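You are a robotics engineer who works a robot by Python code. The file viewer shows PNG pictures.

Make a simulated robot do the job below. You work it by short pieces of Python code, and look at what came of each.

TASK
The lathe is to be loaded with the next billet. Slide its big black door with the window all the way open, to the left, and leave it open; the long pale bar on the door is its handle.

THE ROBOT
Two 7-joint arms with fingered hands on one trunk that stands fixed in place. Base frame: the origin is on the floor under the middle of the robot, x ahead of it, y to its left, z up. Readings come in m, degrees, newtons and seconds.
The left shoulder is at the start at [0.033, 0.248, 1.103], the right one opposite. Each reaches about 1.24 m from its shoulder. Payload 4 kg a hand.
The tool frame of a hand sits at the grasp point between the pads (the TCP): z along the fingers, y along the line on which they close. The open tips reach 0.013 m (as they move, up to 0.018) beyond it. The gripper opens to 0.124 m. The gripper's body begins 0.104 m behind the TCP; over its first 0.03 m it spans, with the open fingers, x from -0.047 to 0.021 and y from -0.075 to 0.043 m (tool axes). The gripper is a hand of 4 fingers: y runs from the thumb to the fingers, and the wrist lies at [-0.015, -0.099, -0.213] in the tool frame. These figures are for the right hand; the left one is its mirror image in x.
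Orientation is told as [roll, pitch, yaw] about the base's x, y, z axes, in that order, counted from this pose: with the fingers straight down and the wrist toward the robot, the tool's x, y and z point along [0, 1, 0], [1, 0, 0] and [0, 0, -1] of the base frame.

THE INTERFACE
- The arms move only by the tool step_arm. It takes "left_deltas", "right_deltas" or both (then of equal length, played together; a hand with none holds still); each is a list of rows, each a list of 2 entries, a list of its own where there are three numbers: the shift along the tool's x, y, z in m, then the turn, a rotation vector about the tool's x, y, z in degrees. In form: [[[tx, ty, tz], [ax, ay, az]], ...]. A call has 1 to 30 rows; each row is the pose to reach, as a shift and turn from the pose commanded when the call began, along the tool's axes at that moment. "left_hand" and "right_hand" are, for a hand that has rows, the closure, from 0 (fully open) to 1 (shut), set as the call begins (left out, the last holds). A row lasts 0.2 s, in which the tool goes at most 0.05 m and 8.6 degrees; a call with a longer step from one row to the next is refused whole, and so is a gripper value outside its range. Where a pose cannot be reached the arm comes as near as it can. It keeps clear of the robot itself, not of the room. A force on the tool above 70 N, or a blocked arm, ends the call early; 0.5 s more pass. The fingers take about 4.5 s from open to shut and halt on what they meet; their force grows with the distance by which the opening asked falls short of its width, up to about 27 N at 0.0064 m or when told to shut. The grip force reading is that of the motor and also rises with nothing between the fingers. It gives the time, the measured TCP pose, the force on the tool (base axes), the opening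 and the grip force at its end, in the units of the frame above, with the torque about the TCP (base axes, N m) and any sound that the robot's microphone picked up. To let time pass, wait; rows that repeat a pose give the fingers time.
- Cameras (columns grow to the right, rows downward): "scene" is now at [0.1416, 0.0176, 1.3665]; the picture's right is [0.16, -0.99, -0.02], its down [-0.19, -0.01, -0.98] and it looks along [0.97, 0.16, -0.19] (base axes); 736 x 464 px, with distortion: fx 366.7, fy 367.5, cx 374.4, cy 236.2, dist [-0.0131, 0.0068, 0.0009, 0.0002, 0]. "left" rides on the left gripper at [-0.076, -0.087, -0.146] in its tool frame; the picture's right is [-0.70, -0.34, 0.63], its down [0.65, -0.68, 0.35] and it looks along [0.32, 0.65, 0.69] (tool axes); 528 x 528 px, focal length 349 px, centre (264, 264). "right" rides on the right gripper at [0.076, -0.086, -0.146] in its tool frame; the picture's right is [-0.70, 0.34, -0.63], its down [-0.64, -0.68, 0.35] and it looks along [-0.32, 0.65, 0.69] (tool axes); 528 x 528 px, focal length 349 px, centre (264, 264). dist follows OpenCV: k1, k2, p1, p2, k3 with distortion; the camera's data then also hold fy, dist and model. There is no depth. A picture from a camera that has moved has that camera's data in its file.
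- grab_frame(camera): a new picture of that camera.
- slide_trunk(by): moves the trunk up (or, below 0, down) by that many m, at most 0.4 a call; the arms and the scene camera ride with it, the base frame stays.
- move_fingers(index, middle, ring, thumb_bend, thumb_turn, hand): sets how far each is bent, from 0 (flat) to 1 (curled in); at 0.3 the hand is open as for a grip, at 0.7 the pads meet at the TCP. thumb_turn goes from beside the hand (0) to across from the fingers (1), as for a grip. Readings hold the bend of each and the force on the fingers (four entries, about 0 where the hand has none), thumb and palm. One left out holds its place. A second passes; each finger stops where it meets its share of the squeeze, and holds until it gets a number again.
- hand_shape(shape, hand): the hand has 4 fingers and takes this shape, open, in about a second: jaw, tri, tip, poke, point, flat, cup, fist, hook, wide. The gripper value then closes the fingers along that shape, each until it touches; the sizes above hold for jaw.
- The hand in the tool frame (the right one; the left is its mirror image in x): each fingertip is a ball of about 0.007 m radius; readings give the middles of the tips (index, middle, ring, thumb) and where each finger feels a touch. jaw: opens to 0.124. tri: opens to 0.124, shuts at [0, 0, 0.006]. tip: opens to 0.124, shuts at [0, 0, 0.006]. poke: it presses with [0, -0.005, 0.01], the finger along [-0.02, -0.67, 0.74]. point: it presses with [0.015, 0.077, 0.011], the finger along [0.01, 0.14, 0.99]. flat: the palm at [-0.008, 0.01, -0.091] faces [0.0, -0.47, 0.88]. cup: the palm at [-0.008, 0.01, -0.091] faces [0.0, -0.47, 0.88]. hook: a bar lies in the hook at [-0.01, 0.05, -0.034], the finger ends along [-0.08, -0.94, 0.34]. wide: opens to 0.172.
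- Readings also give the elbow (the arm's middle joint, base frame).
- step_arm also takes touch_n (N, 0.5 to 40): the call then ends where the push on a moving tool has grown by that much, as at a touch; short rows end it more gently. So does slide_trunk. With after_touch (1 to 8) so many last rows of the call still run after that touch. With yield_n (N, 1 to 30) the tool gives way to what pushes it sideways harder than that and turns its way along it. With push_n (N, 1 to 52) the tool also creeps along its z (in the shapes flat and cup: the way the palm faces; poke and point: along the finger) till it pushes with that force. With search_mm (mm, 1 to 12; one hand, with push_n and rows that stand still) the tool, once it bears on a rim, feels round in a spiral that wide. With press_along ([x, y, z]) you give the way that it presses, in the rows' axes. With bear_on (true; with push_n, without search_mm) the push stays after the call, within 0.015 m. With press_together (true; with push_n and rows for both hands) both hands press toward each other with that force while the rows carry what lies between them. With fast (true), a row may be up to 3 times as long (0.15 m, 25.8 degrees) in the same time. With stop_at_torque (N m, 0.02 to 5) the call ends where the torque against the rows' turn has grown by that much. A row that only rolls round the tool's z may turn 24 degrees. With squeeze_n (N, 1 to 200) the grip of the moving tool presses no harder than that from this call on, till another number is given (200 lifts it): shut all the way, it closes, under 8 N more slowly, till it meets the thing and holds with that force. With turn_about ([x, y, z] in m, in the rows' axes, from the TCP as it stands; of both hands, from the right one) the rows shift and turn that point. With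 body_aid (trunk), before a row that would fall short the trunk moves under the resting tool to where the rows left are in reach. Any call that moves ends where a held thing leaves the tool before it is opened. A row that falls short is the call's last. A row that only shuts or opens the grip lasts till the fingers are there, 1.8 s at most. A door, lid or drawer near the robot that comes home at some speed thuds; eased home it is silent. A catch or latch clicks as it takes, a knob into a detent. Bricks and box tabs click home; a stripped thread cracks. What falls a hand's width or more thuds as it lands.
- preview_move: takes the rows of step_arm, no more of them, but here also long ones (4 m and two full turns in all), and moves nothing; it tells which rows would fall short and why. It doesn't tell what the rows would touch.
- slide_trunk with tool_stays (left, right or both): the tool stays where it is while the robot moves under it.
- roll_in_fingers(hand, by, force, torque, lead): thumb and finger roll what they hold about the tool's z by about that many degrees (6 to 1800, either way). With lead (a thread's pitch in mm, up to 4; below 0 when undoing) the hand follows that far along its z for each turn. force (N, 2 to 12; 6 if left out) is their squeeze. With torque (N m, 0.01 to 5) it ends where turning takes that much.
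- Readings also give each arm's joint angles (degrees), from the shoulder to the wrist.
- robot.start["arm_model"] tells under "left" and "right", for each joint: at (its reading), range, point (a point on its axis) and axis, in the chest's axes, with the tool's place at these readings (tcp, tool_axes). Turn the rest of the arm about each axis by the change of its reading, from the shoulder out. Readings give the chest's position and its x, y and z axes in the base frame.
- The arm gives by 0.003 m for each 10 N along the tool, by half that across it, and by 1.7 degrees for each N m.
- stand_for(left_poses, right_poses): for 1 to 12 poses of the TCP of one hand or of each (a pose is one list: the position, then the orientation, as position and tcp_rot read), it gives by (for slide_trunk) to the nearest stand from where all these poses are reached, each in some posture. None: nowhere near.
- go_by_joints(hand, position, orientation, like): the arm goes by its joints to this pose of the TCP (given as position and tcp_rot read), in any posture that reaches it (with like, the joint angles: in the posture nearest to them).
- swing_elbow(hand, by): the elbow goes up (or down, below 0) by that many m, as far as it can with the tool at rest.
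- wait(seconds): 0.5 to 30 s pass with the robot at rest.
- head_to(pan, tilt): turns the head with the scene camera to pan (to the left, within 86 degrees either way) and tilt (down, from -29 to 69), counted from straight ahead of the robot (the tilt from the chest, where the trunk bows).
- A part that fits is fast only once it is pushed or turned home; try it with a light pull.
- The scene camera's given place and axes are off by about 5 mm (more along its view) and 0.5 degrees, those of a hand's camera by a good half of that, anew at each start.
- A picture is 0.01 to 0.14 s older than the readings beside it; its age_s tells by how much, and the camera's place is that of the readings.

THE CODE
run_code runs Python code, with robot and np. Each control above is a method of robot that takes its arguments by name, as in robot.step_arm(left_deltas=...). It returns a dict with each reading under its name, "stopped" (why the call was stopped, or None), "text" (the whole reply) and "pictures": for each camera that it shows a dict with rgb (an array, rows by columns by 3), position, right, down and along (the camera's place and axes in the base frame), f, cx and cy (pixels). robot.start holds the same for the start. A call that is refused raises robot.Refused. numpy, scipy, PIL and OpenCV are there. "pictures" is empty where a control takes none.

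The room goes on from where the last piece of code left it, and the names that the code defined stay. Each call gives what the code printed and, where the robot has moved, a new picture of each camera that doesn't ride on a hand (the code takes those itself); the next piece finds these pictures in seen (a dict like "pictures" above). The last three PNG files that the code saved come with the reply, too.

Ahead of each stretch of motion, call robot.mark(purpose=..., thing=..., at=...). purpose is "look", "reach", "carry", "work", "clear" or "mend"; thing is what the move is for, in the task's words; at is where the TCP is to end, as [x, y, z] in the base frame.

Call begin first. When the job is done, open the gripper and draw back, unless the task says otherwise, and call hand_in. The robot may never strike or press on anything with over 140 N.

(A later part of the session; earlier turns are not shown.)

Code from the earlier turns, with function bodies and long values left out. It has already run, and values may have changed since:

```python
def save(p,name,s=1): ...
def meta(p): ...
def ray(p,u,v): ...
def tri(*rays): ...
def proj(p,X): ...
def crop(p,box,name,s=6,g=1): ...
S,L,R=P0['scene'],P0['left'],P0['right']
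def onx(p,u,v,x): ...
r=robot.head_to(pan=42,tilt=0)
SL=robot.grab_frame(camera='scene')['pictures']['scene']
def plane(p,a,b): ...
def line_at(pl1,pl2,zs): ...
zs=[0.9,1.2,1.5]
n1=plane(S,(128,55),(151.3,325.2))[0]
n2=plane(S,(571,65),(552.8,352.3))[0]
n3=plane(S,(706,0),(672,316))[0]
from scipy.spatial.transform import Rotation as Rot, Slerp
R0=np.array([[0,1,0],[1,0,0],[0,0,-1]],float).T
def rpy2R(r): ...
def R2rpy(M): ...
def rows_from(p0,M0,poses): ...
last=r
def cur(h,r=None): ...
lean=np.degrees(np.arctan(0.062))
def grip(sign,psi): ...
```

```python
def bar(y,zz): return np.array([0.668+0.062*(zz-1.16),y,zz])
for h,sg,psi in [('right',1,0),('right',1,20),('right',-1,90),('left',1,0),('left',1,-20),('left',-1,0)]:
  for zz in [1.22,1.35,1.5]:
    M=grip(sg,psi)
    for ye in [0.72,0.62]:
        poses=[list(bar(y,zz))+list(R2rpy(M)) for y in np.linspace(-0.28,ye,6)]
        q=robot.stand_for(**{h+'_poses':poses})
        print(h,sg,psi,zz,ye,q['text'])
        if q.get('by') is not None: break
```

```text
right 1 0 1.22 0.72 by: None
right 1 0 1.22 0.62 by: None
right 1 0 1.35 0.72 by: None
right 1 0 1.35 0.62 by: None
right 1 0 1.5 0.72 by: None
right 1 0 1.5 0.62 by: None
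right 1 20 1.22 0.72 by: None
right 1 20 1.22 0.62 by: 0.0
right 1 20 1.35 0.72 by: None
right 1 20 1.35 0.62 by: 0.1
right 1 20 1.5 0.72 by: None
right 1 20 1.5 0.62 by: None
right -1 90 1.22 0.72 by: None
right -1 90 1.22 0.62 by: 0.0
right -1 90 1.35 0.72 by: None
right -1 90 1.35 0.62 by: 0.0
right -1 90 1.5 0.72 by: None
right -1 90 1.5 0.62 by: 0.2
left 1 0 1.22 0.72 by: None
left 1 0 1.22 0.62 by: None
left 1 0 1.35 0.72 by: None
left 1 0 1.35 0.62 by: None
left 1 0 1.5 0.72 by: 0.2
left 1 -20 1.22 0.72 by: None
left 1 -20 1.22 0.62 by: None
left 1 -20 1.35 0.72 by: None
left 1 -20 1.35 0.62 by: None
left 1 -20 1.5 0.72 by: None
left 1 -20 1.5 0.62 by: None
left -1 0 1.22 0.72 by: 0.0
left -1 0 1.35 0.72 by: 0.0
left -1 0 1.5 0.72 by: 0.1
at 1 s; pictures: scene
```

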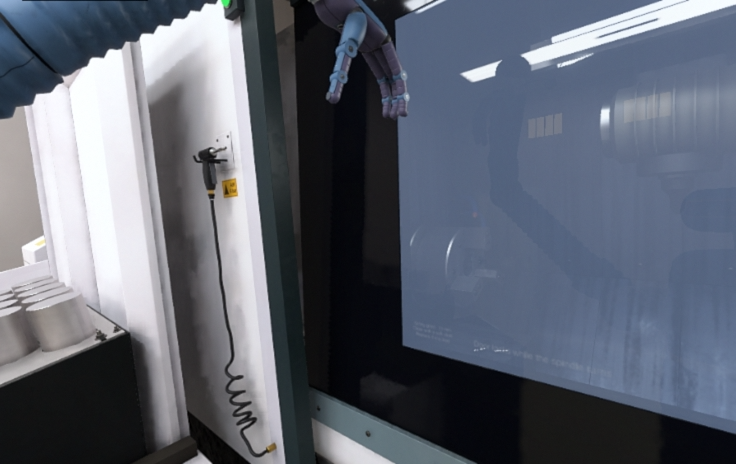

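```python
from scipy.optimize import least_squares
AM=robot.start['arm_model']
def fk(h,q,r=None):
    r=r or last
    m=AM[h];C=np.array(r['chest axes']).T;c=np.array(r['chest position'])
    Rm=np.eye(3);t=np.zeros(3);pts=[]
    for i in range(7):
        a=np.array(m['axis'][i]);a/=np.linalg.norm(a);p=np.array(m['point'][i])
        pts.append(Rm@p+t)
        Ri=Rot.from_rotvec(a*np.radians(q[i]-m['at'][i])).as_matrix()
        t=Rm@(p-Ri@p)+t;Rm=Rm@Ri
    return C@(Rm@np.array(m['tcp'])+t)+c, C@Rm@np.array(m['tool_axes']).T, np.array(pts)@C.T+c
qL=np.array(last['left_joint angles']);qR=np.array(last['right_joint angles'])
print(fk('left',qL))
def ik(h,p,M,q0,w=1e-4):
    lo,hi=np.array(AM[h]['range']).T
    def f(q):
        a,B,_=fk(h,q)
        return np.r_[a-p,0.3*Rot.from_matrix(B@M.T).as_rotvec(),w*np.radians(q-q0)]
    s=least_squares(f,np.clip(q0,lo+1,hi-1),bounds=(lo,hi))
    return s.x,np.linalg.norm(s.fun[:6])
rng=np.random.default_rng(0)
M=grip(-1,0);pg=bar(-0.28,1.3)-0.10*M[:,2]
lo,hi=np.array(AM['left']['range']).T
sols=[]
for i in range(40):
    q,e=ik('left',pg,M,rng.uniform(lo,hi))
    if e<1e-3: sols.append(q)
sols.sort(key=lambda q:np.abs(q-qL).max())
for q in sols:
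    path=np.array([fk('left',qL+(q-qL)*s)[0] for s in np.linspace(0,1,21)])
    print(q.round(0),fk('left',q)[2][3].round(2),'xmax',path[:,0].max().round(3),'z',path[:,2].min().round(2),path[:,2].max().round(2))
```

```text
(array([0.5248, 0.4342, 1.5203]), array([[-0.0001,  1.    ,  0.0022],
       [ 1.    , -0.    , -0.0006],
       [-0.0006,  0.0022, -1.    ]]), array([[0.0324, 0.1622, 1.1031],
       [0.0324, 0.2475, 1.1031],
       [0.0317, 0.3629, 1.2081],
       [0.0582, 0.6164, 1.4705],
       [0.1749, 0.5817, 1.5709],
       [0.4252, 0.4494, 1.7333],
       [0.4585, 0.4493, 1.6894]]))
[120.   7. -81. 116.  30. -74.   1.] [0.51 0.28 1.32] xmax 0.796 z 1.15 1.52
[105.   3. -68. 116.  24. -81. -14.] [0.55 0.24 1.2 ] xmax 0.807 z 1.09 1.52
[104.   3. -68. 116.  23. -82. -15.] [0.55 0.24 1.19] xmax 0.807 z 1.09 1.52
[136.   8. -94. 116.  33. -65.  17.] [0.43 0.28 1.43] xmax 0.785 z 1.19 1.52
[140.   8. -98. 116.  34. -63.  21.] [0.41 0.28 1.46] xmax 0.783 z 1.2 1.52
[ 84.  -9. -52. 116.  11. -89. -39.] [0.53 0.14 1.02] xmax 0.821 z 1.0 1.52
[ 74. -17. -45. 116.   4. -91. -53.] [0.49 0.07 0.94] xmax 0.825 z 0.94 1.52
[ 71. -20. -43. 116.   1. -91. -57.] [0.48 0.05 0.92] xmax 0.826 z 0.92 1.52
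[ 70. -22. -43. 116.   0. -91. -59.] [0.47 0.03 0.92] xmax 0.826 z 0.91 1.52
[ 161.    2. -115.  116.   33.  -50.   44.] [0.27 0.23 1.57] xmax 0.775 z 1.25 1.52
[ 170.   -3. -122.  116.   31.  -44.   57.] [0.2  0.19 1.59] xmax 0.773 z 1.27 1.52
[ 154.    4. -109.  116. -146.   54. -144.] [0.32 0.25 1.54] xmax 0.72 z 1.28 1.6
[ 127.    8.  -87.  116. -149.   70. -172.] [0.48 0.29 1.37] xmax 0.714 z 1.28 1.53
[  91.   -4.  -57.  116. -164.   87.  150.] [0.55 0.18 1.08] xmax 0.799 z 1.23 1.52
[  91.   -4.  -57.  116. -164.   87.  150.] [0.55 0.18 1.08] xmax 0.799 z 1.23 1.52
[  91.   -4.  -57.  116. -164.   87.  150.] [0.55 0.18 1.08] xmax 0.799 z 1.23 1.52
[  91.   -4.  -57.  116. -164.   87.  150.] [0.55 0.18 1.08] xmax 0.799 z 1.23 1.52
at 1 s; pictures: none, as the robot has not moved
```

```python
robot.mark(purpose='look',thing='the door handle and the room for the right arm',at=[0.6173,-0.1441,1.4904])
last=robot.head_to(pan=-42,tilt=5)
SR=robot.grab_frame(camera='scene')['pictures']['scene']
print(meta(SR))
crop(SR,(0,0,736,464),'a.png',2,0.7)
```

```text
{'position': array([ 0.1186, -0.0619,  1.3687]), 'right': array([-0.6644, -0.7434,  0.077 ]), 'down': array([-0.1778,  0.0571, -0.9824]), 'along': array([ 0.7259, -0.6664, -0.1702]), 'f': 366.7, 'cx': 374.4, 'cy': 236.2, 'fy': 367.5, 'dist': array([-0.0131,  0.0068,  0.0009,  0.0002,  0.    ]), 'model': 'radial', 'age_s': 0.03}
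at 3 s; pictures: scene, a.png
```

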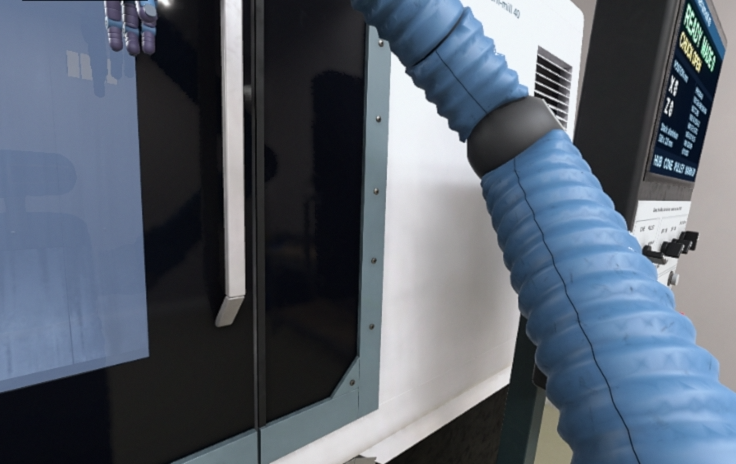

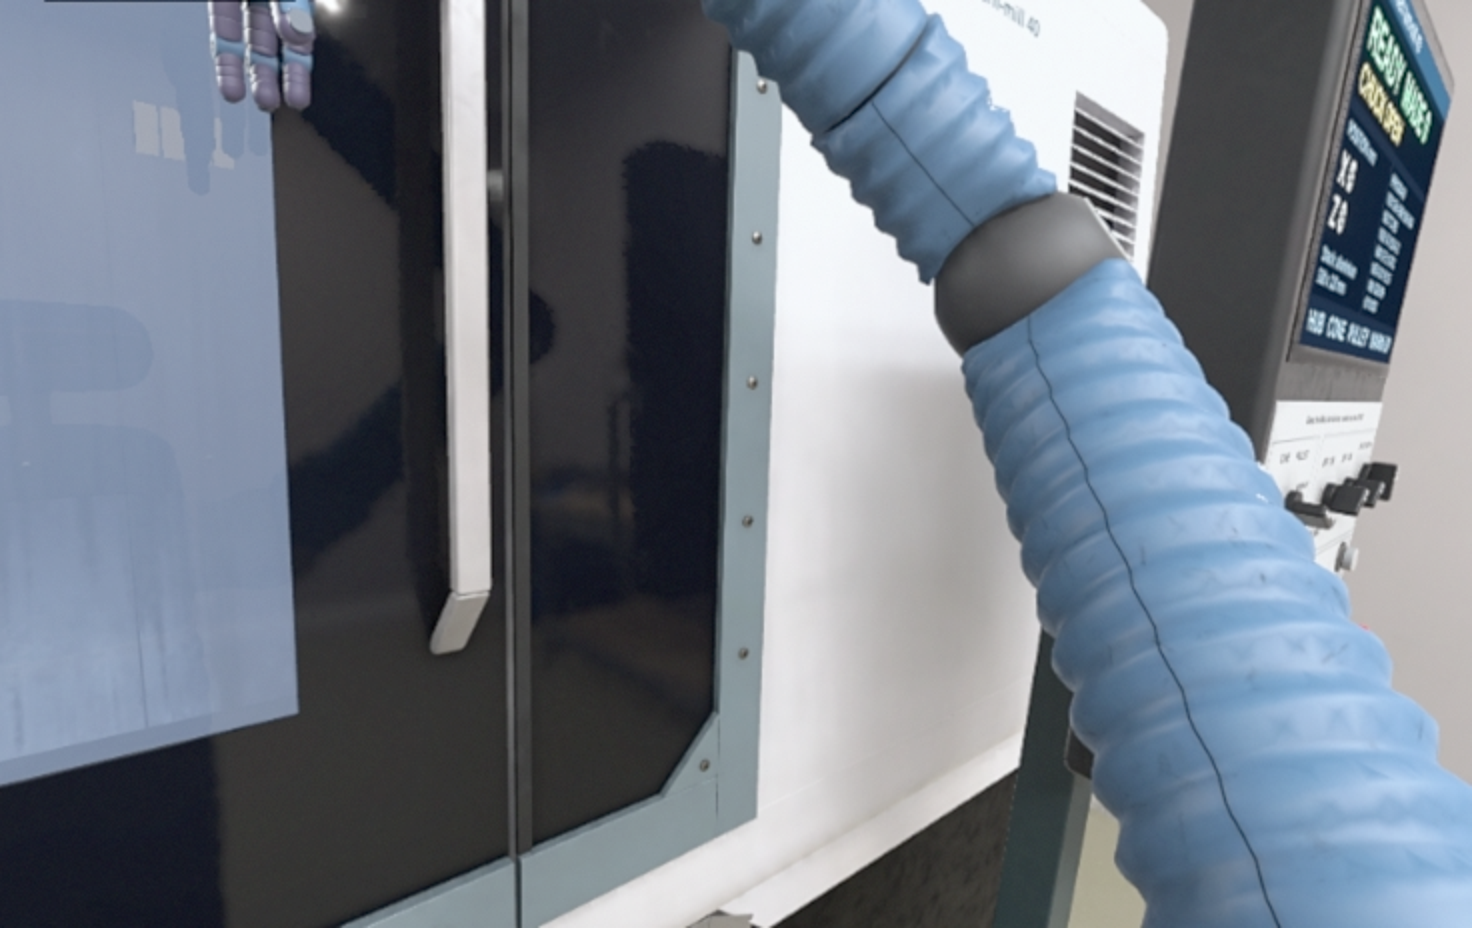

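```python
def onz(p,u,v,z):
    o,d=ray(p,u,v);return o+d*(z-o[2])/d[2]
print('pivot',tri(ray(R,86,412),ray(SR,360,461)))
for z in [0.3,0.45,0.6]:
    a=onz(R,86,425,z);b=onz(R,165,527,z)
    o,d=ray(SR,525,400)
    s=np.linalg.solve(np.array([(b-a)[:2],-d[:2]]).T,(o-a)[:2])
    print(z,a,b,'post',a+(b-a)*s[0])
# panel: horizontal direction from vanishing of horizontal edges
for a,b in [((650,172),(695,181)),((712,0),(725,45))]:
    n=plane(SR,a,b)[0];v=np.cross(n,[0,0,1]);print(v/np.linalg.norm(v))
for uv in [(638,200),(691,201),(698,240),(575,140),(535,380),(650,172),(712,0),(683,314)]:
    o,d=ray(SR,*uv);print(uv,o+d*(-1.0-o[1])/d[1])
for n,a,b in [('s1',(371.5,326.5),(280,477.7)),('s2',(373.6,260.5),(339,478.5)),('s3',(376,191),(420.5,479))]:
    print(n,tri(ray(SR,*a),ray(R,*b)))
print('WR',tri(ray(SR,148.8,356.3),ray(R,118.8,343.7)),tri(ray(SR,148.8,356.3),ray(S,552.8,352.3)))
crop(SR,(190,260,290,340),'a.png',10)
crop(SR,(600,0,736,330),'b.png',4)
```

```text
pivot (array([ 0.5643, -0.3089,  0.9224]), [0.12455060778439508, 0.12455060778439528])
0.3 [ 0.712  -0.3637  0.3   ] [ 0.5733 -0.7839  0.3   ] post [ 0.4956 -1.0194  0.3   ]
0.45 [ 0.6916 -0.3306  0.45  ] [ 0.5685 -0.7036  0.45  ] post [ 0.4785 -0.9761  0.45  ]
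0.6 [ 0.6712 -0.2974  0.6   ] [ 0.5637 -0.6234  0.6   ] post [ 0.4615 -0.9329  0.6   ]
[-0.0692 -0.9976  0.    ]
[ 0.0123 -0.9999  0.    ]
(638, 200) [ 0.3232 -1.      1.3556]
(691, 201) [ 0.237 -1.     1.363]
(698, 240) [ 0.2139 -1.      1.2899]
(575, 140) [ 0.4696 -1.      1.4812]
(535, 380) [ 0.4709 -1.      0.8645]
(650, 172) [ 0.312 -1.     1.415]
(712, 0) [ 0.2707 -1.      1.7311]
(683, 314) [ 0.2108 -1.      1.1395]
s1 (array([ 0.7023, -0.6037,  1.0169]), [0.006277501374290292, 0.00627750137429032])
s2 (array([ 0.7113, -0.602 ,  1.1707]), [0.006866962442797572, 0.006866962442797219])
s3 (array([ 0.7207, -0.6006,  1.324 ]), [0.008189229314475284, 0.008189229314475376])
WR (array([ 0.7239, -0.1662,  1.0655]), [0.0013877908364948045, 0.001387790836494898]) (array([ 0.6895, -0.1615,  1.0824]), [0.0004108888942962748, 0.00041088889429619465])
at 3 s; pictures: a.png, b.png
```

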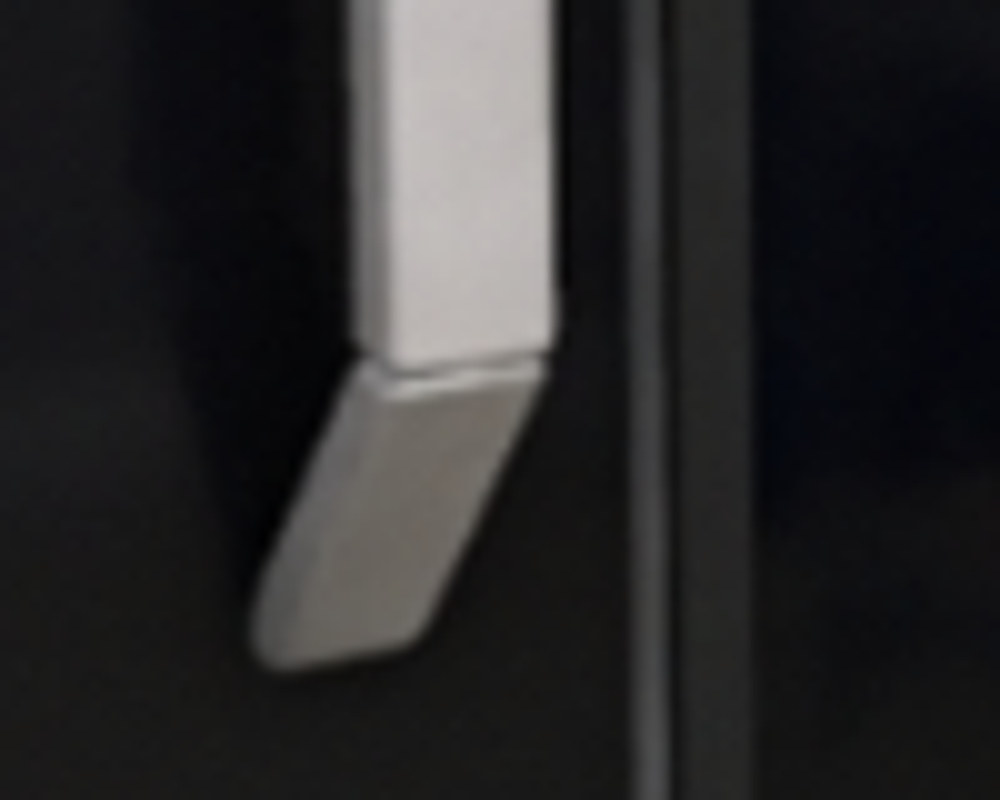

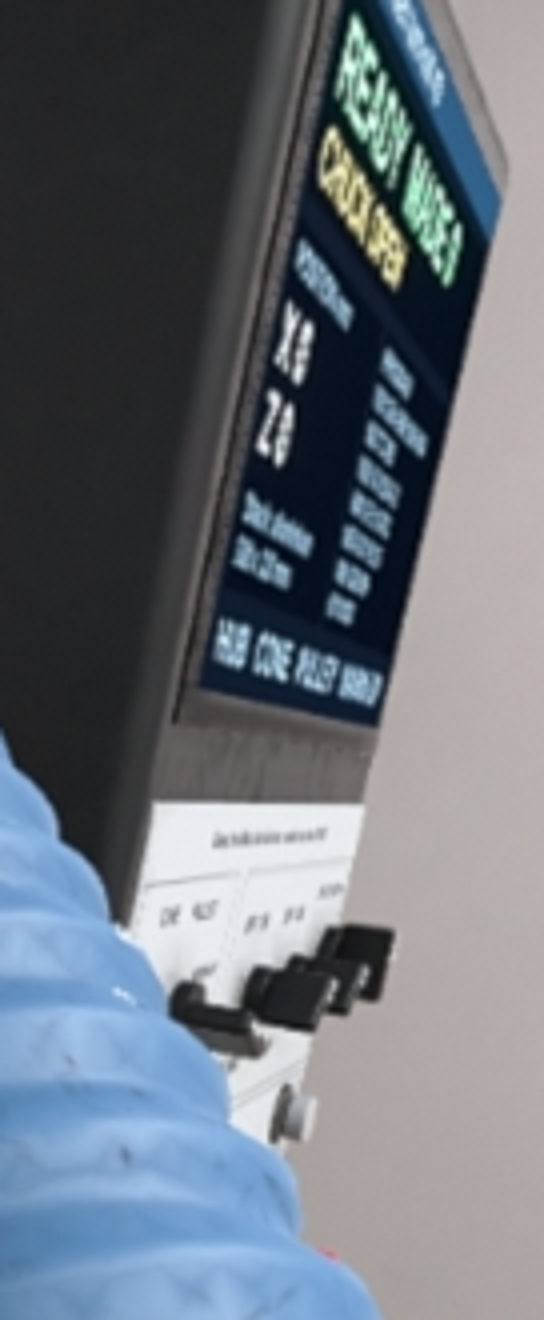

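```python
ZG=1.24;PSI=15
MG=grip(1,PSI)
def ease(n,ramp=3):
    v=np.ones(n)
    for i in range(ramp): v[i]=min(v[i],(i+1)/(ramp+1));v[-1-i]=min(v[-1-i],(i+1)/(ramp+1))
    return np.cumsum(v)/v.sum()
p0,M0=cur('right')
pre=bar(-0.279,ZG)-0.065*MG[:,2]
c1=p0+np.array([-0.06,-0.02,-0.10]);c2=pre-0.07*MG[:,2]+np.array([0,0.03,0.03])
sl=Slerp([0,1],Rot.from_matrix([M0,MG]))
print(np.degrees(Rot.from_matrix(M0.T@MG).magnitude()))
poses=[((1-s)**3*p0+3*s*(1-s)**2*c1+3*s*s*(1-s)*c2+s**3*pre,sl(s).as_matrix()) for s in np.clip(ease(19),0,1)]
box=np.array([[x,y,z] for x in(-.047,.024) for y in(-.077,.089) for z in(-.145,.012)]+[[0.076,-0.086,-0.146],[-.015,-.099,-.213]])
q=np.array(last['right_joint angles'])
for p,M in poses:
    W=box@M.T+p
    q,e=ik('right',p,M,q,1e-3)
    print(p.round(3),'door',(0.722+0.062*(W[:,2]-1.066)-W[:,0]).min().round(3),'ymin',W[W[:,0]>0.62,1].min().round(3) if (W[:,0]>0.62).any() else None,q.round(0),fk('right',q)[2][3].round(2))
rows1=rows_from(p0,M0,poses)
more=[(bar(y,ZG),MG) for y in [-0.279,-0.1,0.1,0.3,0.45,0.55,0.58,0.6,0.62,0.64]]
print(robot.preview_move(right_deltas=rows_from(p0,M0,poses+more))['text'])
```

```text
126.7718496531647
[ 0.615 -0.145  1.486] door 0.043 ymin -0.19 [ 138.   34.  -76.   88.   92. -106.   53.] [ 0.36 -0.51  1.41]
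[ 0.609 -0.147  1.476] door 0.046 ymin -0.189 [ 138.   36.  -76.   92.   91. -105.   51.] [ 0.36 -0.52  1.4 ]
[ 0.602 -0.152  1.462] door 0.05 ymin -0.187 [ 137.   38.  -75.   97.   89. -102.   49.] [ 0.35 -0.54  1.39]
[ 0.593 -0.16   1.443] door 0.057 ymin -0.186 [136.  41. -75. 103.  86. -99.  45.] [ 0.34 -0.56  1.38]
[ 0.585 -0.169  1.424] door 0.064 ymin -0.185 [135.  44. -74. 109.  84. -95.  41.] [ 0.34 -0.59  1.36]
[ 0.578 -0.18   1.405] door 0.071 ymin -0.186 [134.  48. -74. 114.  81. -91.  37.] [ 0.32 -0.61  1.34]
[ 0.573 -0.192  1.387] door 0.078 ymin -0.187 [133.  51. -73. 120.  78. -87.  32.] [ 0.31 -0.63  1.32]
[ 0.569 -0.204  1.368] door 0.086 ymin -0.188 [131.  55. -73. 124.  75. -82.  27.] [ 0.29 -0.66  1.3 ]
[ 0.567 -0.217  1.351] door 0.094 ymin -0.19 [129.  59. -72. 129.  73. -76.  21.] [ 0.27 -0.68  1.27]
[ 0.566 -0.229  1.334] door 0.102 ymin -0.192 [127.  64. -72. 132.  70. -70.  15.] [ 0.25 -0.7   1.24]
[ 0.566 -0.242  1.318] door 0.109 ymin -0.195 [124.  68. -73. 135.  69. -62.   8.] [ 0.22 -0.72  1.22]
[ 0.568 -0.254  1.303] door 0.116 ymin -0.197 [122.  73. -73. 137.  67. -54.   0.] [ 0.2  -0.74  1.19]
[ 0.572 -0.265  1.289] door 0.123 ymin None [120.  77. -75. 138.  68. -46.  -9.] [ 0.17 -0.75  1.17]
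[ 0.577 -0.275  1.277] door 0.128 ymin None [118.  81. -76. 138.  70. -37. -20.] [ 0.14 -0.76  1.15]
[ 0.585 -0.283  1.265] door 0.127 ymin None [116.  84. -78. 137.  75. -29. -35.] [ 0.12 -0.76  1.14]
[ 0.593 -0.29   1.255] door 0.113 ymin -0.369 [113.  85. -80. 136.  87. -23. -55.] [ 0.1  -0.76  1.13]
[ 0.601 -0.293  1.249] door 0.102 ymin -0.369 [111.  86. -80. 134. 101. -20. -76.] [ 0.1  -0.76  1.13]
[ 0.607 -0.295  1.246] door 0.095 ymin -0.368 [109.  86. -79. 133. 113. -19. -91.] [ 0.1  -0.77  1.13]
[ 0.61  -0.296  1.244] door 0.091 ymin -0.367 [108.  86. -79. 132. 118. -19. -98.] [ 0.1  -0.76  1.12]
right hand would fall short: row 28, 29 (row 28: the arm would meet the robot's body; short by 0.014 m and 0.0 degrees; no clear posture reaches the last pose from here; it does with the tool turned by [1.0, 0.0, 15.0] degrees about the base axes; with body_aid the robot looks for a place from which the rows are in reach)
right fingertips at the last pose, as now bent (base frame): [[0.657, 0.707, 1.237], [0.658, 0.707, 1.254], [0.654, 0.706, 1.272], [0.69, 0.572, 1.243]]
at 3 s; pictures: scene
```

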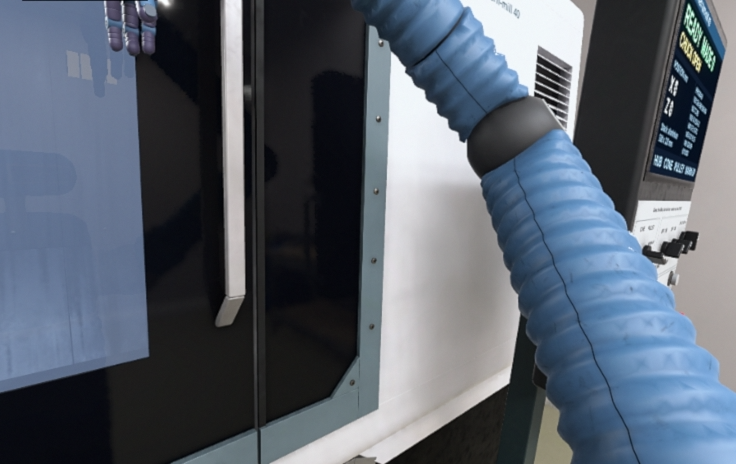

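```python
nrm=np.array([1,0,-0.062]);nrm/=np.linalg.norm(nrm)
def mirror(o,d,x0=0.724):
    P=np.array([x0,0,1.066]);return o-2*((o-P)@nrm)*nrm,d-2*(d@nrm)*nrm
for uv in [(313,100),(316,200),(318,280),(305,230)]:
    o,d=mirror(*ray(SR,*uv));o2,d2=ray(SR,636,200)
    s=np.linalg.solve(np.array([d[:2],-d2[:2]]).T,(o2-o)[:2]);print(uv,o+d*s[0])
crop(SR,(250,0,400,400),'a.png',3,0.45)
def ik_el(h,p,M,q0,ez):
    lo,hi=np.array(AM[h]['range']).T
    def f(q):
        a,B,pts=fk(h,q)
        return np.r_[a-p,0.3*Rot.from_matrix(B@M.T).as_rotvec(),0.05*(pts[3][2]-ez),1e-4*np.radians(q-q0)]
    return least_squares(f,np.clip(q0,lo+.1,hi-.1),bounds=(lo,hi)).x
qR=np.array(last['right_joint angles'])
for dz in [0.10,0.15]:
    q=qR.copy()
    for z in np.linspace(1.41,1.414-dz,6): q=ik_el('right',p0,M0,q,z)
    print('swing',dz,q.round(0),fk('right',q)[2][3].round(2))
    for i,(p,M) in enumerate(poses+[(bar(y,ZG),MG) for y in np.arange(-0.279,0.62,0.04)]):
        q,e=ik('right',p,M,q,1e-3)
        if i%3==0: print(i,p.round(2),q.round(0),fk('right',q)[2][3].round(2),round(e,4))
        if i==len(poses)-1: qpre=q.copy()
    print('joint-linear')
    for s in np.linspace(0,1,11):
        p,M,pts=fk('right',qR+(qpre-qR)*s);W=box@M.T+p
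        print(p.round(3),(0.722+0.062*(W[:,2]-1.066)-W[:,0]).min().round(3),pts[3].round(2))
```

```text
(313, 100) [ 0.274  -0.7624  1.6555]
(316, 200) [ 0.2751 -0.767   1.317 ]
(318, 280) [ 0.2755 -0.7691  1.0358]
(305, 230) [ 0.266  -0.7262  1.2143]
swing 0.1 [ 130.   31.  -63.   87.   85. -115.   54.] [ 0.41 -0.49  1.37]
0 [ 0.61 -0.15  1.49] [ 129.   32.  -63.   88.   85. -114.   53.] [ 0.41 -0.49  1.37] 0.0
3 [ 0.59 -0.16  1.44] [ 127.   38.  -62.  103.   80. -107.   44.] [ 0.39 -0.54  1.34] 0.0
6 [ 0.57 -0.19  1.39] [122.  48. -60. 120.  74. -95.  30.] [ 0.36 -0.61  1.28] 0.0
9 [ 0.57 -0.23  1.33] [114.  61. -57. 132.  69. -77.  12.] [ 0.29 -0.69  1.2 ] 0.0
12 [ 0.57 -0.26  1.29] [104.  76. -58. 138.  68. -50. -11.] [ 0.19 -0.74  1.14] 0.0
15 [ 0.59 -0.29  1.26] [ 97.  85. -62. 136.  87. -24. -55.] [ 0.11 -0.76  1.12] 0.0
18 [ 0.61 -0.3   1.24] [ 91.  86. -61. 132. 116. -20. -97.] [ 0.1  -0.76  1.11] 0.0
21 [ 0.67 -0.2   1.24] [ 94.  70. -65. 129.  81. -22. -65.] [ 0.24 -0.73  1.11] 0.0
24 [ 0.67 -0.08  1.24] [ 90.  55. -60. 130.  54. -34. -42.] [ 0.36 -0.66  1.09] 0.0
27 [0.67 0.04 1.24] [ 90.  39. -61. 128.  41. -45. -33.] [ 0.46 -0.55  1.07] 0.0
30 [0.67 0.16 1.24] [ 91.  24. -64. 121.  32. -52. -29.] [ 0.52 -0.43  1.07] 0.0
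33 [0.67 0.28 1.24] [ 92.  10. -66. 112.  25. -55. -27.] [ 0.55 -0.31  1.08] 0.0
36 [0.67 0.4  1.24] [ 93.  -2. -69. 100.  20. -54. -26.] [ 0.55 -0.19  1.09] 0.0
39 [0.67 0.52 1.24] [ 95. -15. -70.  85.  17. -51. -25.] [ 0.53 -0.08  1.1 ] 0.0
joint-linear
[ 0.611 -0.146  1.495] 0.048 [ 0.36 -0.51  1.41]
[ 0.63  -0.169  1.452] 0.017 [ 0.36 -0.55  1.37]
[ 0.645 -0.19   1.409] -0.003 [ 0.36 -0.59  1.33]
[ 0.656 -0.209  1.37 ] -0.01 [ 0.35 -0.62  1.28]
[ 0.663 -0.224  1.335] -0.008 [ 0.33 -0.65  1.24]
[ 0.666 -0.238  1.305] 0.004 [ 0.3  -0.68  1.21]
[ 0.664 -0.25   1.281] 0.022 [ 0.27 -0.71  1.18]
[ 0.658 -0.262  1.264] 0.032 [ 0.24 -0.73  1.15]
[ 0.647 -0.273  1.252] 0.041 [ 0.19 -0.74  1.13]
[ 0.631 -0.284  1.246] 0.061 [ 0.15 -0.76  1.12]
[ 0.61  -0.296  1.244] 0.091 [ 0.1  -0.76  1.11]
swing 0.15 [ 130.   31.  -63.   87.   85. -115.   54.] [ 0.41 -0.49  1.37]
0 [ 0.61 -0.15  1.49] [ 129.   32.  -63.   88.   85. -114.   53.] [ 0.41 -0.49  1.37] 0.0
3 [ 0.59 -0.16  1.44] [ 127.   38.  -62.  103.   80. -107.   44.] [ 0.39 -0.54  1.34] 0.0
6 [ 0.57 -0.19  1.39] [122.  48. -59. 120.  74. -95.  30.] [ 0.36 -0.61  1.28] 0.0
9 [ 0.57 -0.23  1.33] [114.  61. -57. 132.  69. -77.  12.] [ 0.29 -0.69  1.2 ] 0.0
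12 [ 0.57 -0.26  1.29] [104.  76. -58. 138.  68. -50. -11.] [ 0.19 -0.74  1.14] 0.0
15 [ 0.59 -0.29  1.26] [ 97.  85. -62. 136.  87. -24. -55.] [ 0.11 -0.76  1.12] 0.0
18 [ 0.61 -0.3   1.24] [ 91.  86. -61. 132. 116. -20. -97.] [ 0.1  -0.76  1.11] 0.0
21 [ 0.67 -0.2   1.24] [ 94.  70. -65. 129.  81. -22. -65.] [ 0.24 -0.73  1.11] 0.0
24 [ 0.67 -0.08  1.24] [ 90.  55. -60. 130.  54. -34. -42.] [ 0.36 -0.66  1.09] 0.0
27 [0.67 0.04 1.24] [ 90.  39. -61. 128.  41. -45. -34.] [ 0.46 -0.55  1.07] 0.0
30 [0.67 0.16 1.24] [ 91.  24. -64. 121.  32. -52. -29.] [ 0.52 -0.43  1.07] 0.0
33 [0.67 0.28 1.24] [ 92.  10. -66. 112.  25. -55. -27.] [ 0.55 -0.31  1.08] 0.0
36 [0.67 0.4  1.24] [ 93.  -2. -69. 100.  20. -54. -26.] [ 0.55 -0.19  1.09] 0.0
39 [0.67 0.52 1.24] [ 95. -15. -70.  85.  17. -51. -25.] [ 0.53 -0.08  1.1 ] 0.0
joint-linear
[ 0.611 -0.146  1.495] 0.048 [ 0.36 -0.51  1.41]
[ 0.63  -0.169  1.452] 0.017 [ 0.36 -0.55  1.37]
[ 0.645 -0.19   1.409] -0.003 [ 0.36 -0.59  1.33]
[ 0.656 -0.209  1.37 ] -0.01 [ 0.35 -0.62  1.28]
[ 0.663 -0.224  1.335] -0.008 [ 0.33 -0.65  1.24]
[ 0.666 -0.238  1.305] 0.004 [ 0.3  -0.68  1.21]
[ 0.664 -0.25   1.281] 0.022 [ 0.27 -0.71  1.18]
[ 0.658 -0.262  1.264] 0.032 [ 0.24 -0.73  1.15]
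[ 0.647 -0.273  1.252] 0.041 [ 0.19 -0.74  1.13]
[ 0.631 -0.284  1.246] 0.061 [ 0.15 -0.76  1.12]
[ 0.61  -0.296  1.244] 0.091 [ 0.1  -0.76  1.11]
at 3 s; pictures: a.png
```

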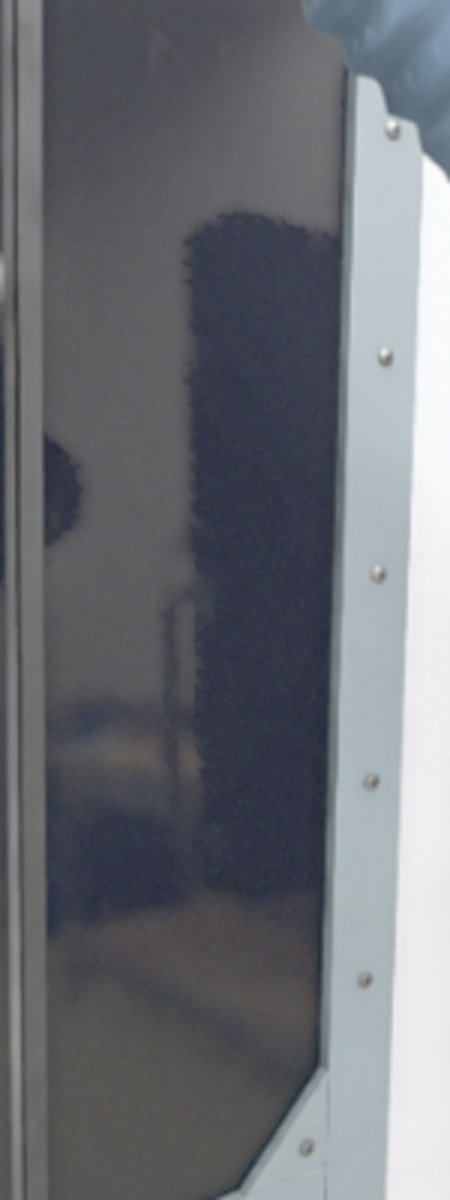

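```python
print('platform',tri(ray(L,457.5,506),ray(SL,198,451)))
o,d=ray(SL,130,333)
for y in [0.7,0.8,0.9,1.0,1.1,1.3]:
    X=o+d*(y-o[1])/d[1];print(X,proj(L,X),proj(L,X-[0,0,0.3]))
print('gun',onx(SL,205,160,0.52),'foot',onz(SL,198,451,0.0),onz(SL,198,451,0.15),onz(L,457.5,506,0.15))
pL,ML=cur('left')
ZG=1.25
MG=grip(-1,0)
print(np.degrees(Rot.from_matrix(ML.T@MG).magnitude()))
pre=bar(-0.279,ZG)-0.07*MG[:,2]
sl=Slerp([0,1],Rot.from_matrix([ML,MG]))
def bez(P,n,ramp=3):
    P=np.array(P);t=np.linspace(0,1,400)[:,None]
    from math import comb
    k=len(P)-1
    C=sum(comb(k,i)*t**i*(1-t)**(k-i)*P[i] for i in range(k+1))
    s=np.r_[0,np.cumsum(np.linalg.norm(np.diff(C,axis=0),axis=1))]
    e=np.clip(ease(n,ramp),0,1)
    return np.stack([np.interp(e*s[-1],s,C[:,j]) for j in range(3)],1),e,s[-1]
boxL=box*[-1,1,1]
for c1,c2,fr in [([0.53,0.42,1.2],[0.50,-0.2,1.25],0.75),([0.53,0.45,1.1],[0.50,0.0,1.25],0.75),([0.53,0.5,1.0],[0.50,0.1,1.2],0.75),([0.53,0.45,1.1],[0.50,0.0,1.25],1)]:
    Pp,e,ln=bez([pL,c1,c2,pre],25,2)
    poses=[(p,sl(min(1,s/fr)).as_matrix()) for p,s in zip(Pp,e)]
    q=qL.copy()
    print(c1,c2,ln)
    for i,(p,M) in enumerate(poses):
        q,er=ik('left',p,M,q,1e-3)
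        if i%4==0: print(' ',p.round(2),q.round(0),fk('left',q)[2][3].round(2),round(er,3))
    print(robot.preview_move(left_deltas=rows_from(pL,ML,poses+[(bar(y,ZG),MG) for y in [-0.279,0,0.3,0.55,0.72]]))['text'])
```

```text
platform (array([0.3701, 0.5749, 1.0367]), [0.07488045716199977, 0.07488045716199984])
[0.261  0.7    1.2151] [[391.0116 849.0839]] [[469.8647 679.8563]]
[0.2834 0.8    1.1896] [[309.4073 801.8829]] [[409.273  668.8662]]
[0.3059 0.9    1.1641] [[252.292  768.8467]] [[360.8847 660.0896]]
[0.3284 1.     1.1387] [[210.0804 744.4309]] [[321.3503 652.9188]]
[0.3509 1.1    1.1132] [[177.6123 725.6509]] [[288.4434 646.9502]]
[0.3959 1.3    1.0622] [[130.943  698.6568]] [[236.803  637.5836]]
gun [0.52   0.9642 1.516 ] foot [0.8807 2.3055 0.    ] [0.7977 2.0614 0.15  ] [0.4308 0.8023 0.15  ]
118.02978196588285
[0.53, 0.42, 1.2] [0.5, -0.2, 1.25] 0.8510888285005284
  [0.53 0.44 1.5 ] [  7. 131.  39.  91. 121. -84.  23.] [0.06 0.63 1.46] 0.0
  [0.53 0.38 1.38] [ 11. 122.  38. 117. 103. -68.  24.] [0.04 0.68 1.4 ] 0.0
  [0.53 0.26 1.3 ] [  6. 125.  42. 135.  80. -53.  33.] [0.06 0.66 1.42] 0.0
  [0.53 0.11 1.27] [ -6. 138.  51. 144.  50. -51.  47.] [0.14 0.57 1.49] 0.0
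  [ 0.54 -0.03  1.25] [-32. 147.  72. 142.  31. -63.  32.] [0.32 0.5  1.45] 0.0
  [ 0.56 -0.18  1.25] [-56. 147.  90. 136.  27. -55.   9.] [0.44 0.5  1.32] 0.087
  [ 0.6  -0.28  1.25] [-60. 147.  90. 129.  23. -42.   6.] [0.45 0.5  1.29] 0.167
left hand would fall short: row 18, 19, 20, 21, 22, 23, 24, 25, 26, 27 (row 18: joint 2 at its end (1 is at the shoulder); short by 0.019 m and 4.0 degrees; another posture of the arm reaches the last pose; with body_aid the robot looks for a place from which the rows are in reach)
left fingertips at the last pose, as now bent (base frame): [[0.677, 0.649, 1.244], [0.678, 0.649, 1.261], [0.674, 0.648, 1.278], [0.674, 0.787, 1.253]]
[0.53, 0.45, 1.1] [0.5, 0.0, 1.25] 0.9092688187918554
  [0.53 0.44 1.5 ] [  7. 131.  39.  91. 121. -84.  23.] [0.06 0.63 1.46] 0.0
  [0.53 0.41 1.36] [ 12. 117.  36. 118. 101. -69.  22.] [0.04 0.7  1.36] 0.0
  [0.53 0.3  1.25] [  7. 117.  37. 139.  74. -55.  31.] [0.06 0.7  1.36] 0.0
  [0.53 0.15 1.22] [  6. 147.  32. 144.  38. -37.  63.] [0.07 0.51 1.55] 0.024
  [ 0.54 -0.01  1.23] [-26. 147.  62. 144.  25. -59.  40.] [0.29 0.5  1.48] 0.0
  [ 0.57 -0.17  1.25] [-57. 147.  90. 135.  26. -56.   8.] [0.44 0.5  1.31] 0.074
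  [ 0.6  -0.28  1.25] [-60. 147.  90. 129.  23. -42.   6.] [0.45 0.5  1.29] 0.167
left hand would fall short: row 11, 12, 13, 14, 15, 16, 17, 18, 19, 20, 21, 22, 23, 24, 25, 26, 27 (row 11: joint 4 at its end (1 is at the shoulder); short by 0.02 m and 4.0 degrees; another posture of the arm reaches the last pose; with body_aid the robot looks for a place from which the rows are in reach)
left fingertips at the last pose, as now bent (base frame): [[0.677, 0.649, 1.244], [0.678, 0.649, 1.261], [0.674, 0.648, 1.278], [0.674, 0.787, 1.253]]
[0.53, 0.5, 1.0] [0.5, 0.1, 1.2] 0.9965504884344989
  [0.53 0.44 1.5 ] [  7. 131.  39.  91. 121. -84.  23.] [0.06 0.63 1.46] 0.0
  [0.53 0.44 1.34] [ 13. 113.  35. 118.  99. -70.  20.] [0.04 0.72 1.33] 0.0
  [0.53 0.35 1.2 ] [  8. 105.  31. 142.  68. -58.  24.] [0.06 0.75 1.25] 0.0
  [0.53 0.18 1.17] [  5. 147.  23. 144.  27. -33.  69.] [0.08 0.52 1.55] 0.051
  [0.55 0.01 1.2 ] [-25. 147.  57. 144.  21. -56.  43.] [0.28 0.51 1.48] 0.019
  [ 0.57 -0.15  1.23] [-59. 147.  90. 136.  24. -57.   7.] [0.45 0.5  1.29] 0.066
  [ 0.6  -0.28  1.25] [-60. 147.  90. 129.  23. -42.   6.] [0.45 0.5  1.29] 0.167
left hand would fall short: row 10, 11, 12, 13, 14, 15, 16, 17, 18, 19, 20, 21, 22, 23, 24, 25, 26, 27 (row 10: joint 4 at its end (1 is at the shoulder); short by 0.029 m and 5.0 degrees; another posture of the arm reaches the last pose; with body_aid the robot looks for a place from which the rows are in reach)
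left fingertips at the last pose, as now bent (base frame): [[0.677, 0.649, 1.244], [0.678, 0.649, 1.261], [0.674, 0.648, 1.278], [0.674, 0.787, 1.253]]
[0.53, 0.45, 1.1] [0.5, 0.0, 1.25] 0.9092688187918554
  [0.53 0.44 1.5 ] [  7. 131.  39.  91. 121. -84.  24.] [0.06 0.63 1.46] 0.0
  [0.53 0.41 1.36] [ 11. 119.  36. 116. 104. -71.  25.] [0.04 0.69 1.38] 0.0
  [0.53 0.3  1.25] [  6. 121.  37. 136.  83. -58.  38.] [0.06 0.68 1.39] 0.0
  [0.53 0.15 1.22] [ -5. 138.  48. 143.  60. -54.  57.] [0.14 0.57 1.5 ] 0.0
  [ 0.54 -0.01  1.23] [-48. 147.  90. 139.  45. -82.  38.] [0.4  0.5  1.37] 0.002
  [ 0.57 -0.17  1.25] [-54. 147.  90. 134.  32. -60.  20.] [0.43 0.5  1.33] 0.096
  [ 0.6  -0.28  1.25] [-60. 147.  90. 129.  23. -42.   6.] [0.45 0.5  1.29] 0.167
left hand would fall short: row 17, 18, 19, 20, 21, 22, 23, 24, 25, 26, 27 (row 17: joint 2 at its end (1 is at the shoulder); short by 0.011 m and 1.0 degrees; another posture of the arm reaches the last pose; with body_aid the robot looks for a place from which the rows are in reach)
left fingertips at the last pose, as now bent (base frame): [[0.677, 0.649, 1.244], [0.678, 0.649, 1.261], [0.674, 0.648, 1.278], [0.674, 0.787, 1.253]]
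at 3 s; pictures: scene
```

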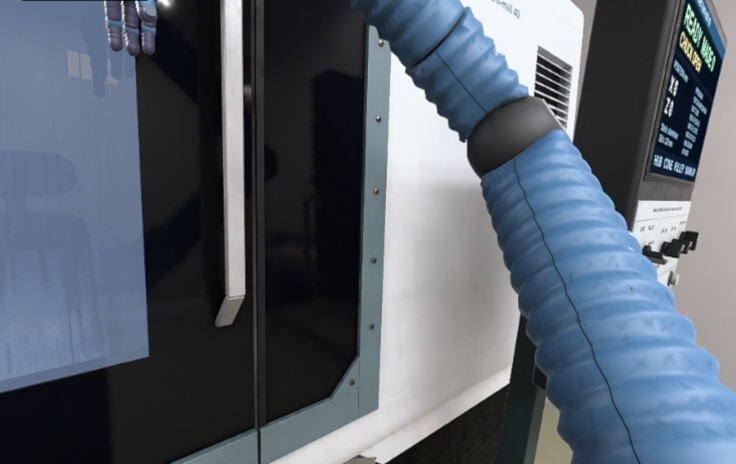

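```python
print('cart',tri(mirror(*ray(S,135,372)),ray(SL,40,300)),tri(mirror(*ray(SL,380,383)),ray(SL,40,300)),tri(mirror(*ray(L,265,345)),ray(SL,40,300)))
def jac(h,q):
    p,M,_=fk(h,q);J=np.zeros((6,7))
    for i in range(7):
        qq=q.copy();qq[i]+=0.01;a,B,_=fk(h,qq)
        J[:,i]=np.r_[a-p,0.3*Rot.from_matrix(B@M.T).as_rotvec()]/0.01
    return J
import time
t0=time.time()
for ZG in [1.23]:
  pre=bar(-0.279,ZG)-0.07*MG[:,2]
  for c1,c2,fr in [([0.60,0.40,1.1],[0.62,0.35,1.15],0.4),([0.60,0.40,1.0],[0.62,0.35,1.1],0.4),([0.60,0.45,0.95],[0.62,0.35,1.0],0.4),([0.60,0.45,0.85],[0.62,0.3,1.0],0.4),([0.60,0.55,1.0],[0.62,0.5,1.1],0.4),([0.60,0.55,0.85],[0.62,0.4,0.95],0.45)]:
    Pp,e,ln=bez([pL,c1,c2,pre],25,2)
    poses=[(p,sl(min(1,s/fr)).as_matrix()) for p,s in zip(Pp,e)]
    q=qL.copy()
    print(c1,c2,ln)
    for i,(p,M) in enumerate(poses):
        q,er=ik('left',p,M,q,1e-3)
        if i%3==0: print(' ',p.round(2),q.round(0),fk('left',q)[2][3].round(2),round(er,3))
    print(robot.preview_move(left_deltas=rows_from(pL,ML,poses+[(bar(y,ZG),MG) for y in [-0.279,0,0.3,0.55,0.72]]))['text'].split('\n')[0])
print(time.time()-t0)
```

```text
cart (array([0.2779, 0.9826, 1.0125]), [0.24847685110099324, 0.24847685110099357]) (array([0.2794, 0.971 , 1.0132]), [0.25012357179493955, 0.2501235717949397]) (array([0.3498, 0.8397, 1.103 ]), [0.2345666111333612, 0.23456661113336116])
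[0.6, 0.4, 1.1] [0.62, 0.35, 1.15] 0.9691523917568203
  [0.53 0.44 1.5 ] [  7. 131.  39.  92. 120. -83.  22.] [0.06 0.63 1.46] 0.0
  [0.55 0.42 1.39] [ 10. 117.  38. 116.  98. -65.  12.] [0.04 0.7  1.36] 0.0
  [0.58 0.39 1.27] [  8.  98.  33. 135.  71. -47.  -7.] [0.06 0.76 1.2 ] 0.0
  [0.6  0.31 1.19] [ -4.  95.  27. 141.  42. -21. -23.] [0.08 0.76 1.16] 0.0
  [0.61 0.18 1.18] [-34. 113.  53. 144.  11. -33.  13.] [0.2  0.71 1.26] 0.002
  [0.61 0.05 1.19] [-40. 132.  62. 142.  11. -48.  23.] [0.32 0.61 1.35] 0.0
  [ 0.61 -0.07  1.21] [-55. 147.  81. 136.  19. -62.  14.] [0.43 0.5  1.32] 0.0
  [ 0.6  -0.2   1.22] [-63. 147.  90. 132.  21. -51.   6.] [0.46 0.5  1.27] 0.097
  [ 0.6  -0.28  1.23] [-62. 147.  90. 130.  21. -43.   6.] [0.46 0.5  1.27] 0.167
left hand would fall short: row 13, 14, 20, 21, 22, 23, 24, 25, 26, 27 (row 13: joint 4 at its end (1 is at the shoulder); short by 0.032 m and 0.0 degrees; another posture of the arm reaches the last pose; with body_aid the robot looks for a place from which the rows are in reach)
[0.6, 0.4, 1.0] [0.62, 0.35, 1.1] 1.0310700668291424
  [0.53 0.44 1.5 ] [  7. 130.  39.  92. 120. -83.  22.] [0.06 0.63 1.46] 0.0
  [0.55 0.43 1.38] [ 11. 116.  38. 117.  98. -65.  12.] [0.04 0.71 1.35] 0.0
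  [0.57 0.4  1.25] [  9.  94.  32. 136.  70. -49.  -9.] [0.06 0.76 1.16] 0.0
  [0.59 0.33 1.14] [ -2.  84.  23. 142.  55. -23. -45.] [0.06 0.77 1.05] 0.0
  [0.61 0.2  1.13] [-43. 108.  55. 144.   5. -30.  11.] [0.19 0.73 1.21] 0.009
  [0.61 0.07 1.15] [-57. 127.  74. 144.  11. -50.  12.] [0.34 0.64 1.25] 0.0
  [ 0.61 -0.06  1.18] [-55. 146.  79. 137.  16. -62.  16.] [0.43 0.51 1.31] 0.0
  [ 0.6  -0.19  1.22] [-64. 147.  90. 133.  20. -52.   6.] [0.46 0.5  1.26] 0.094
  [ 0.6  -0.28  1.23] [-62. 147.  90. 130.  21. -43.   6.] [0.46 0.5  1.27] 0.167
left hand would fall short: row 12, 13, 14, 15, 16, 17, 18, 19, 20, 21, 22, 23, 24, 25, 26, 27 (row 12: joint 4 at its end (1 is at the shoulder); short by 0.023 m and 0.0 degrees; another posture of the arm reaches the last pose; with body_aid the robot looks for a place from which the rows are in reach)
[0.6, 0.45, 0.95] [0.62, 0.35, 1.0] 1.1163227205597
  [0.53 0.44 1.5 ] [  7. 130.  39.  92. 120. -83.  22.] [0.06 0.63 1.46] 0.0
  [0.55 0.44 1.37] [ 11. 114.  37. 117.  96. -65.  11.] [0.04 0.71 1.33] 0.0
  [0.57 0.42 1.23] [  9.  87.  32. 137.  69. -52. -15.] [0.06 0.77 1.1 ] 0.0
  [0.59 0.37 1.1 ] [ -8.  73.  27. 141.  67. -25. -66.] [0.03 0.75 0.96] 0.0
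  [0.61 0.23 1.07] [ 32.  61. -17. 144.  40. -39. -50.] [0.18 0.7  0.88] 0.009
  [0.61 0.09 1.1 ] [ 79.  54. -66. 144.  17. -53. -18.] [0.35 0.65 1.02] 0.01
  [ 0.61 -0.05  1.15] [ 86.  33. -69. 139.  16. -70. -17.] [0.48 0.5  1.03] 0.0
  [ 0.6  -0.19  1.2 ] [ 92.  14. -70. 128.  15. -78. -16.] [0.54 0.34 1.08] 0.0
  [ 0.6  -0.28  1.23] [ 96.   4. -70. 118.  16. -80. -16.] [0.55 0.25 1.11] 0.0
left hand would fall short: row 12, 13, 14, 15, 16, 17, 18, 19, 20, 21, 22, 23, 24, 25 (row 12: joint 4 at its end (1 is at the shoulder); short by 0.007 m and 0.0 degrees; another posture of the arm reaches the last pose; with body_aid the robot looks for a place from which the rows are in reach)
[0.6, 0.45, 0.85] [0.62, 0.3, 1.0] 1.1560132747977294
  [0.53 0.44 1.5 ] [  7. 130.  39.  92. 120. -83.  23.] [0.06 0.63 1.46] 0.0
  [0.55 0.44 1.37] [ 12. 113.  37. 118.  96. -66.  12.] [0.04 0.72 1.33] 0.0
  [0.57 0.42 1.22] [  9.  85.  32. 138.  68. -53. -15.] [0.06 0.77 1.08] 0.0
  [0.59 0.37 1.08] [-11.  70.  28. 141.  70. -25. -71.] [0.02 0.74 0.94] 0.0
  [0.6  0.24 1.04] [ 23.  57. -11. 144.  41. -38. -57.] [0.15 0.68 0.84] 0.007
  [0.61 0.09 1.08] [ 70.  53. -60. 144.  16. -52. -23.] [0.34 0.65 0.97] 0.012
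  [ 0.61 -0.05  1.14] [ 80.  32. -64. 139.  15. -71. -22.] [0.48 0.49 0.99] 0.0
  [ 0.61 -0.19  1.2 ] [ 88.  13. -67. 128.  14. -79. -21.] [0.54 0.33 1.04] 0.0
  [ 0.6  -0.28  1.23] [ 92.   2. -67. 118.  14. -81. -21.] [0.55 0.23 1.08] 0.0
left hand would fall short: row 13, 14, 15, 16, 17, 18, 19, 20, 21 (row 13: joint 4 at its end (1 is at the shoulder); short by 0.047 m and 0.0 degrees; another posture of the arm reaches the last pose; with body_aid the robot looks for a place from which the rows are in reach)
[0.6, 0.55, 1.0] [0.62, 0.5, 1.1] 1.1298080490128204
  [0.53 0.44 1.5 ] [  7. 130.  39.  92. 120. -83.  22.] [0.06 0.63 1.46] 0.0
  [0.55 0.47 1.37] [ 12. 111.  37. 116.  96. -67.   8.] [0.04 0.72 1.31] 0.0
  [0.57 0.48 1.23] [ 10.  80.  35. 132.  75. -56. -28.] [0.07 0.76 1.03] 0.0
  [0.6  0.4  1.13] [  2.  67.  26. 137.  80. -35. -79.] [0.05 0.73 0.91] 0.0
  [0.61 0.25 1.14] [ 35.  55.  -7. 144.  53. -50. -59.] [0.21 0.67 0.86] 0.0
  [0.61 0.11 1.16] [ 63.  45. -38. 144.  33. -62. -39.] [0.37 0.6  0.92] 0.004
  [ 0.61 -0.04  1.19] [ 73.  24. -49. 139.  21. -77. -36.] [0.49 0.44 0.93] 0.0
  [ 0.6  -0.18  1.22] [ 79.   7. -56. 127.  13. -83. -34.] [0.53 0.28 0.97] 0.0
  [ 0.6  -0.28  1.23] [ 82.  -3. -60. 118.   9. -83. -32.] [0.54 0.19 1.  ] 0.0
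left hand would fall short: row 14, 15, 16, 17, 18, 19 (row 14: joint 4 at its end (1 is at the shoulder); short by 0.049 m and 0.0 degrees; another posture of the arm reaches the last pose; with body_aid the robot looks for a place from which the rows are in reach)
[0.6, 0.55, 0.85] [0.62, 0.4, 0.95] 1.241266313369392
  [0.53 0.44 1.5 ] [  7. 130.  39.  92. 120. -83.  23.] [0.06 0.63 1.46] 0.0
  [0.55 0.46 1.36] [ 12. 112.  36. 117.  97. -68.  12.] [0.04 0.72 1.32] 0.0
  [0.57 0.47 1.2 ] [  9.  80.  33. 135.  70. -60. -16.] [0.07 0.76 1.04] 0.0
  [0.59 0.43 1.05] [ -8.  61.  30. 139.  68. -35. -66.] [0.   0.71 0.87] 0.0
  [0.61 0.27 1.02] [ 13.  53.   0. 143.  51. -38. -71.] [0.11 0.66 0.8 ] 0.0
  [0.61 0.12 1.07] [ 55.  53. -45. 144.  22. -50. -34.] [0.3  0.65 0.9 ] 0.014
  [ 0.61 -0.03  1.13] [ 73.  31. -58. 140.  15. -71. -28.] [0.46 0.49 0.94] 0.0
  [ 0.6  -0.18  1.19] [ 82.  11. -62. 129.  13. -81. -27.] [0.54 0.32 0.99] 0.0
  [ 0.6  -0.28  1.23] [ 87.  -0. -63. 118.  12. -82. -26.] [0.55 0.21 1.04] 0.0
left hand would fall short: row 14, 15, 16, 17, 18, 19, 20, 21 (row 14: joint 4 at its end (1 is at the shoulder); short by 0.042 m and 0.0 degrees; another posture of the arm reaches the last pose; with body_aid the robot looks for a place from which the rows are in reach)
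13.278738260269165
at 3 s; pictures: scene
```

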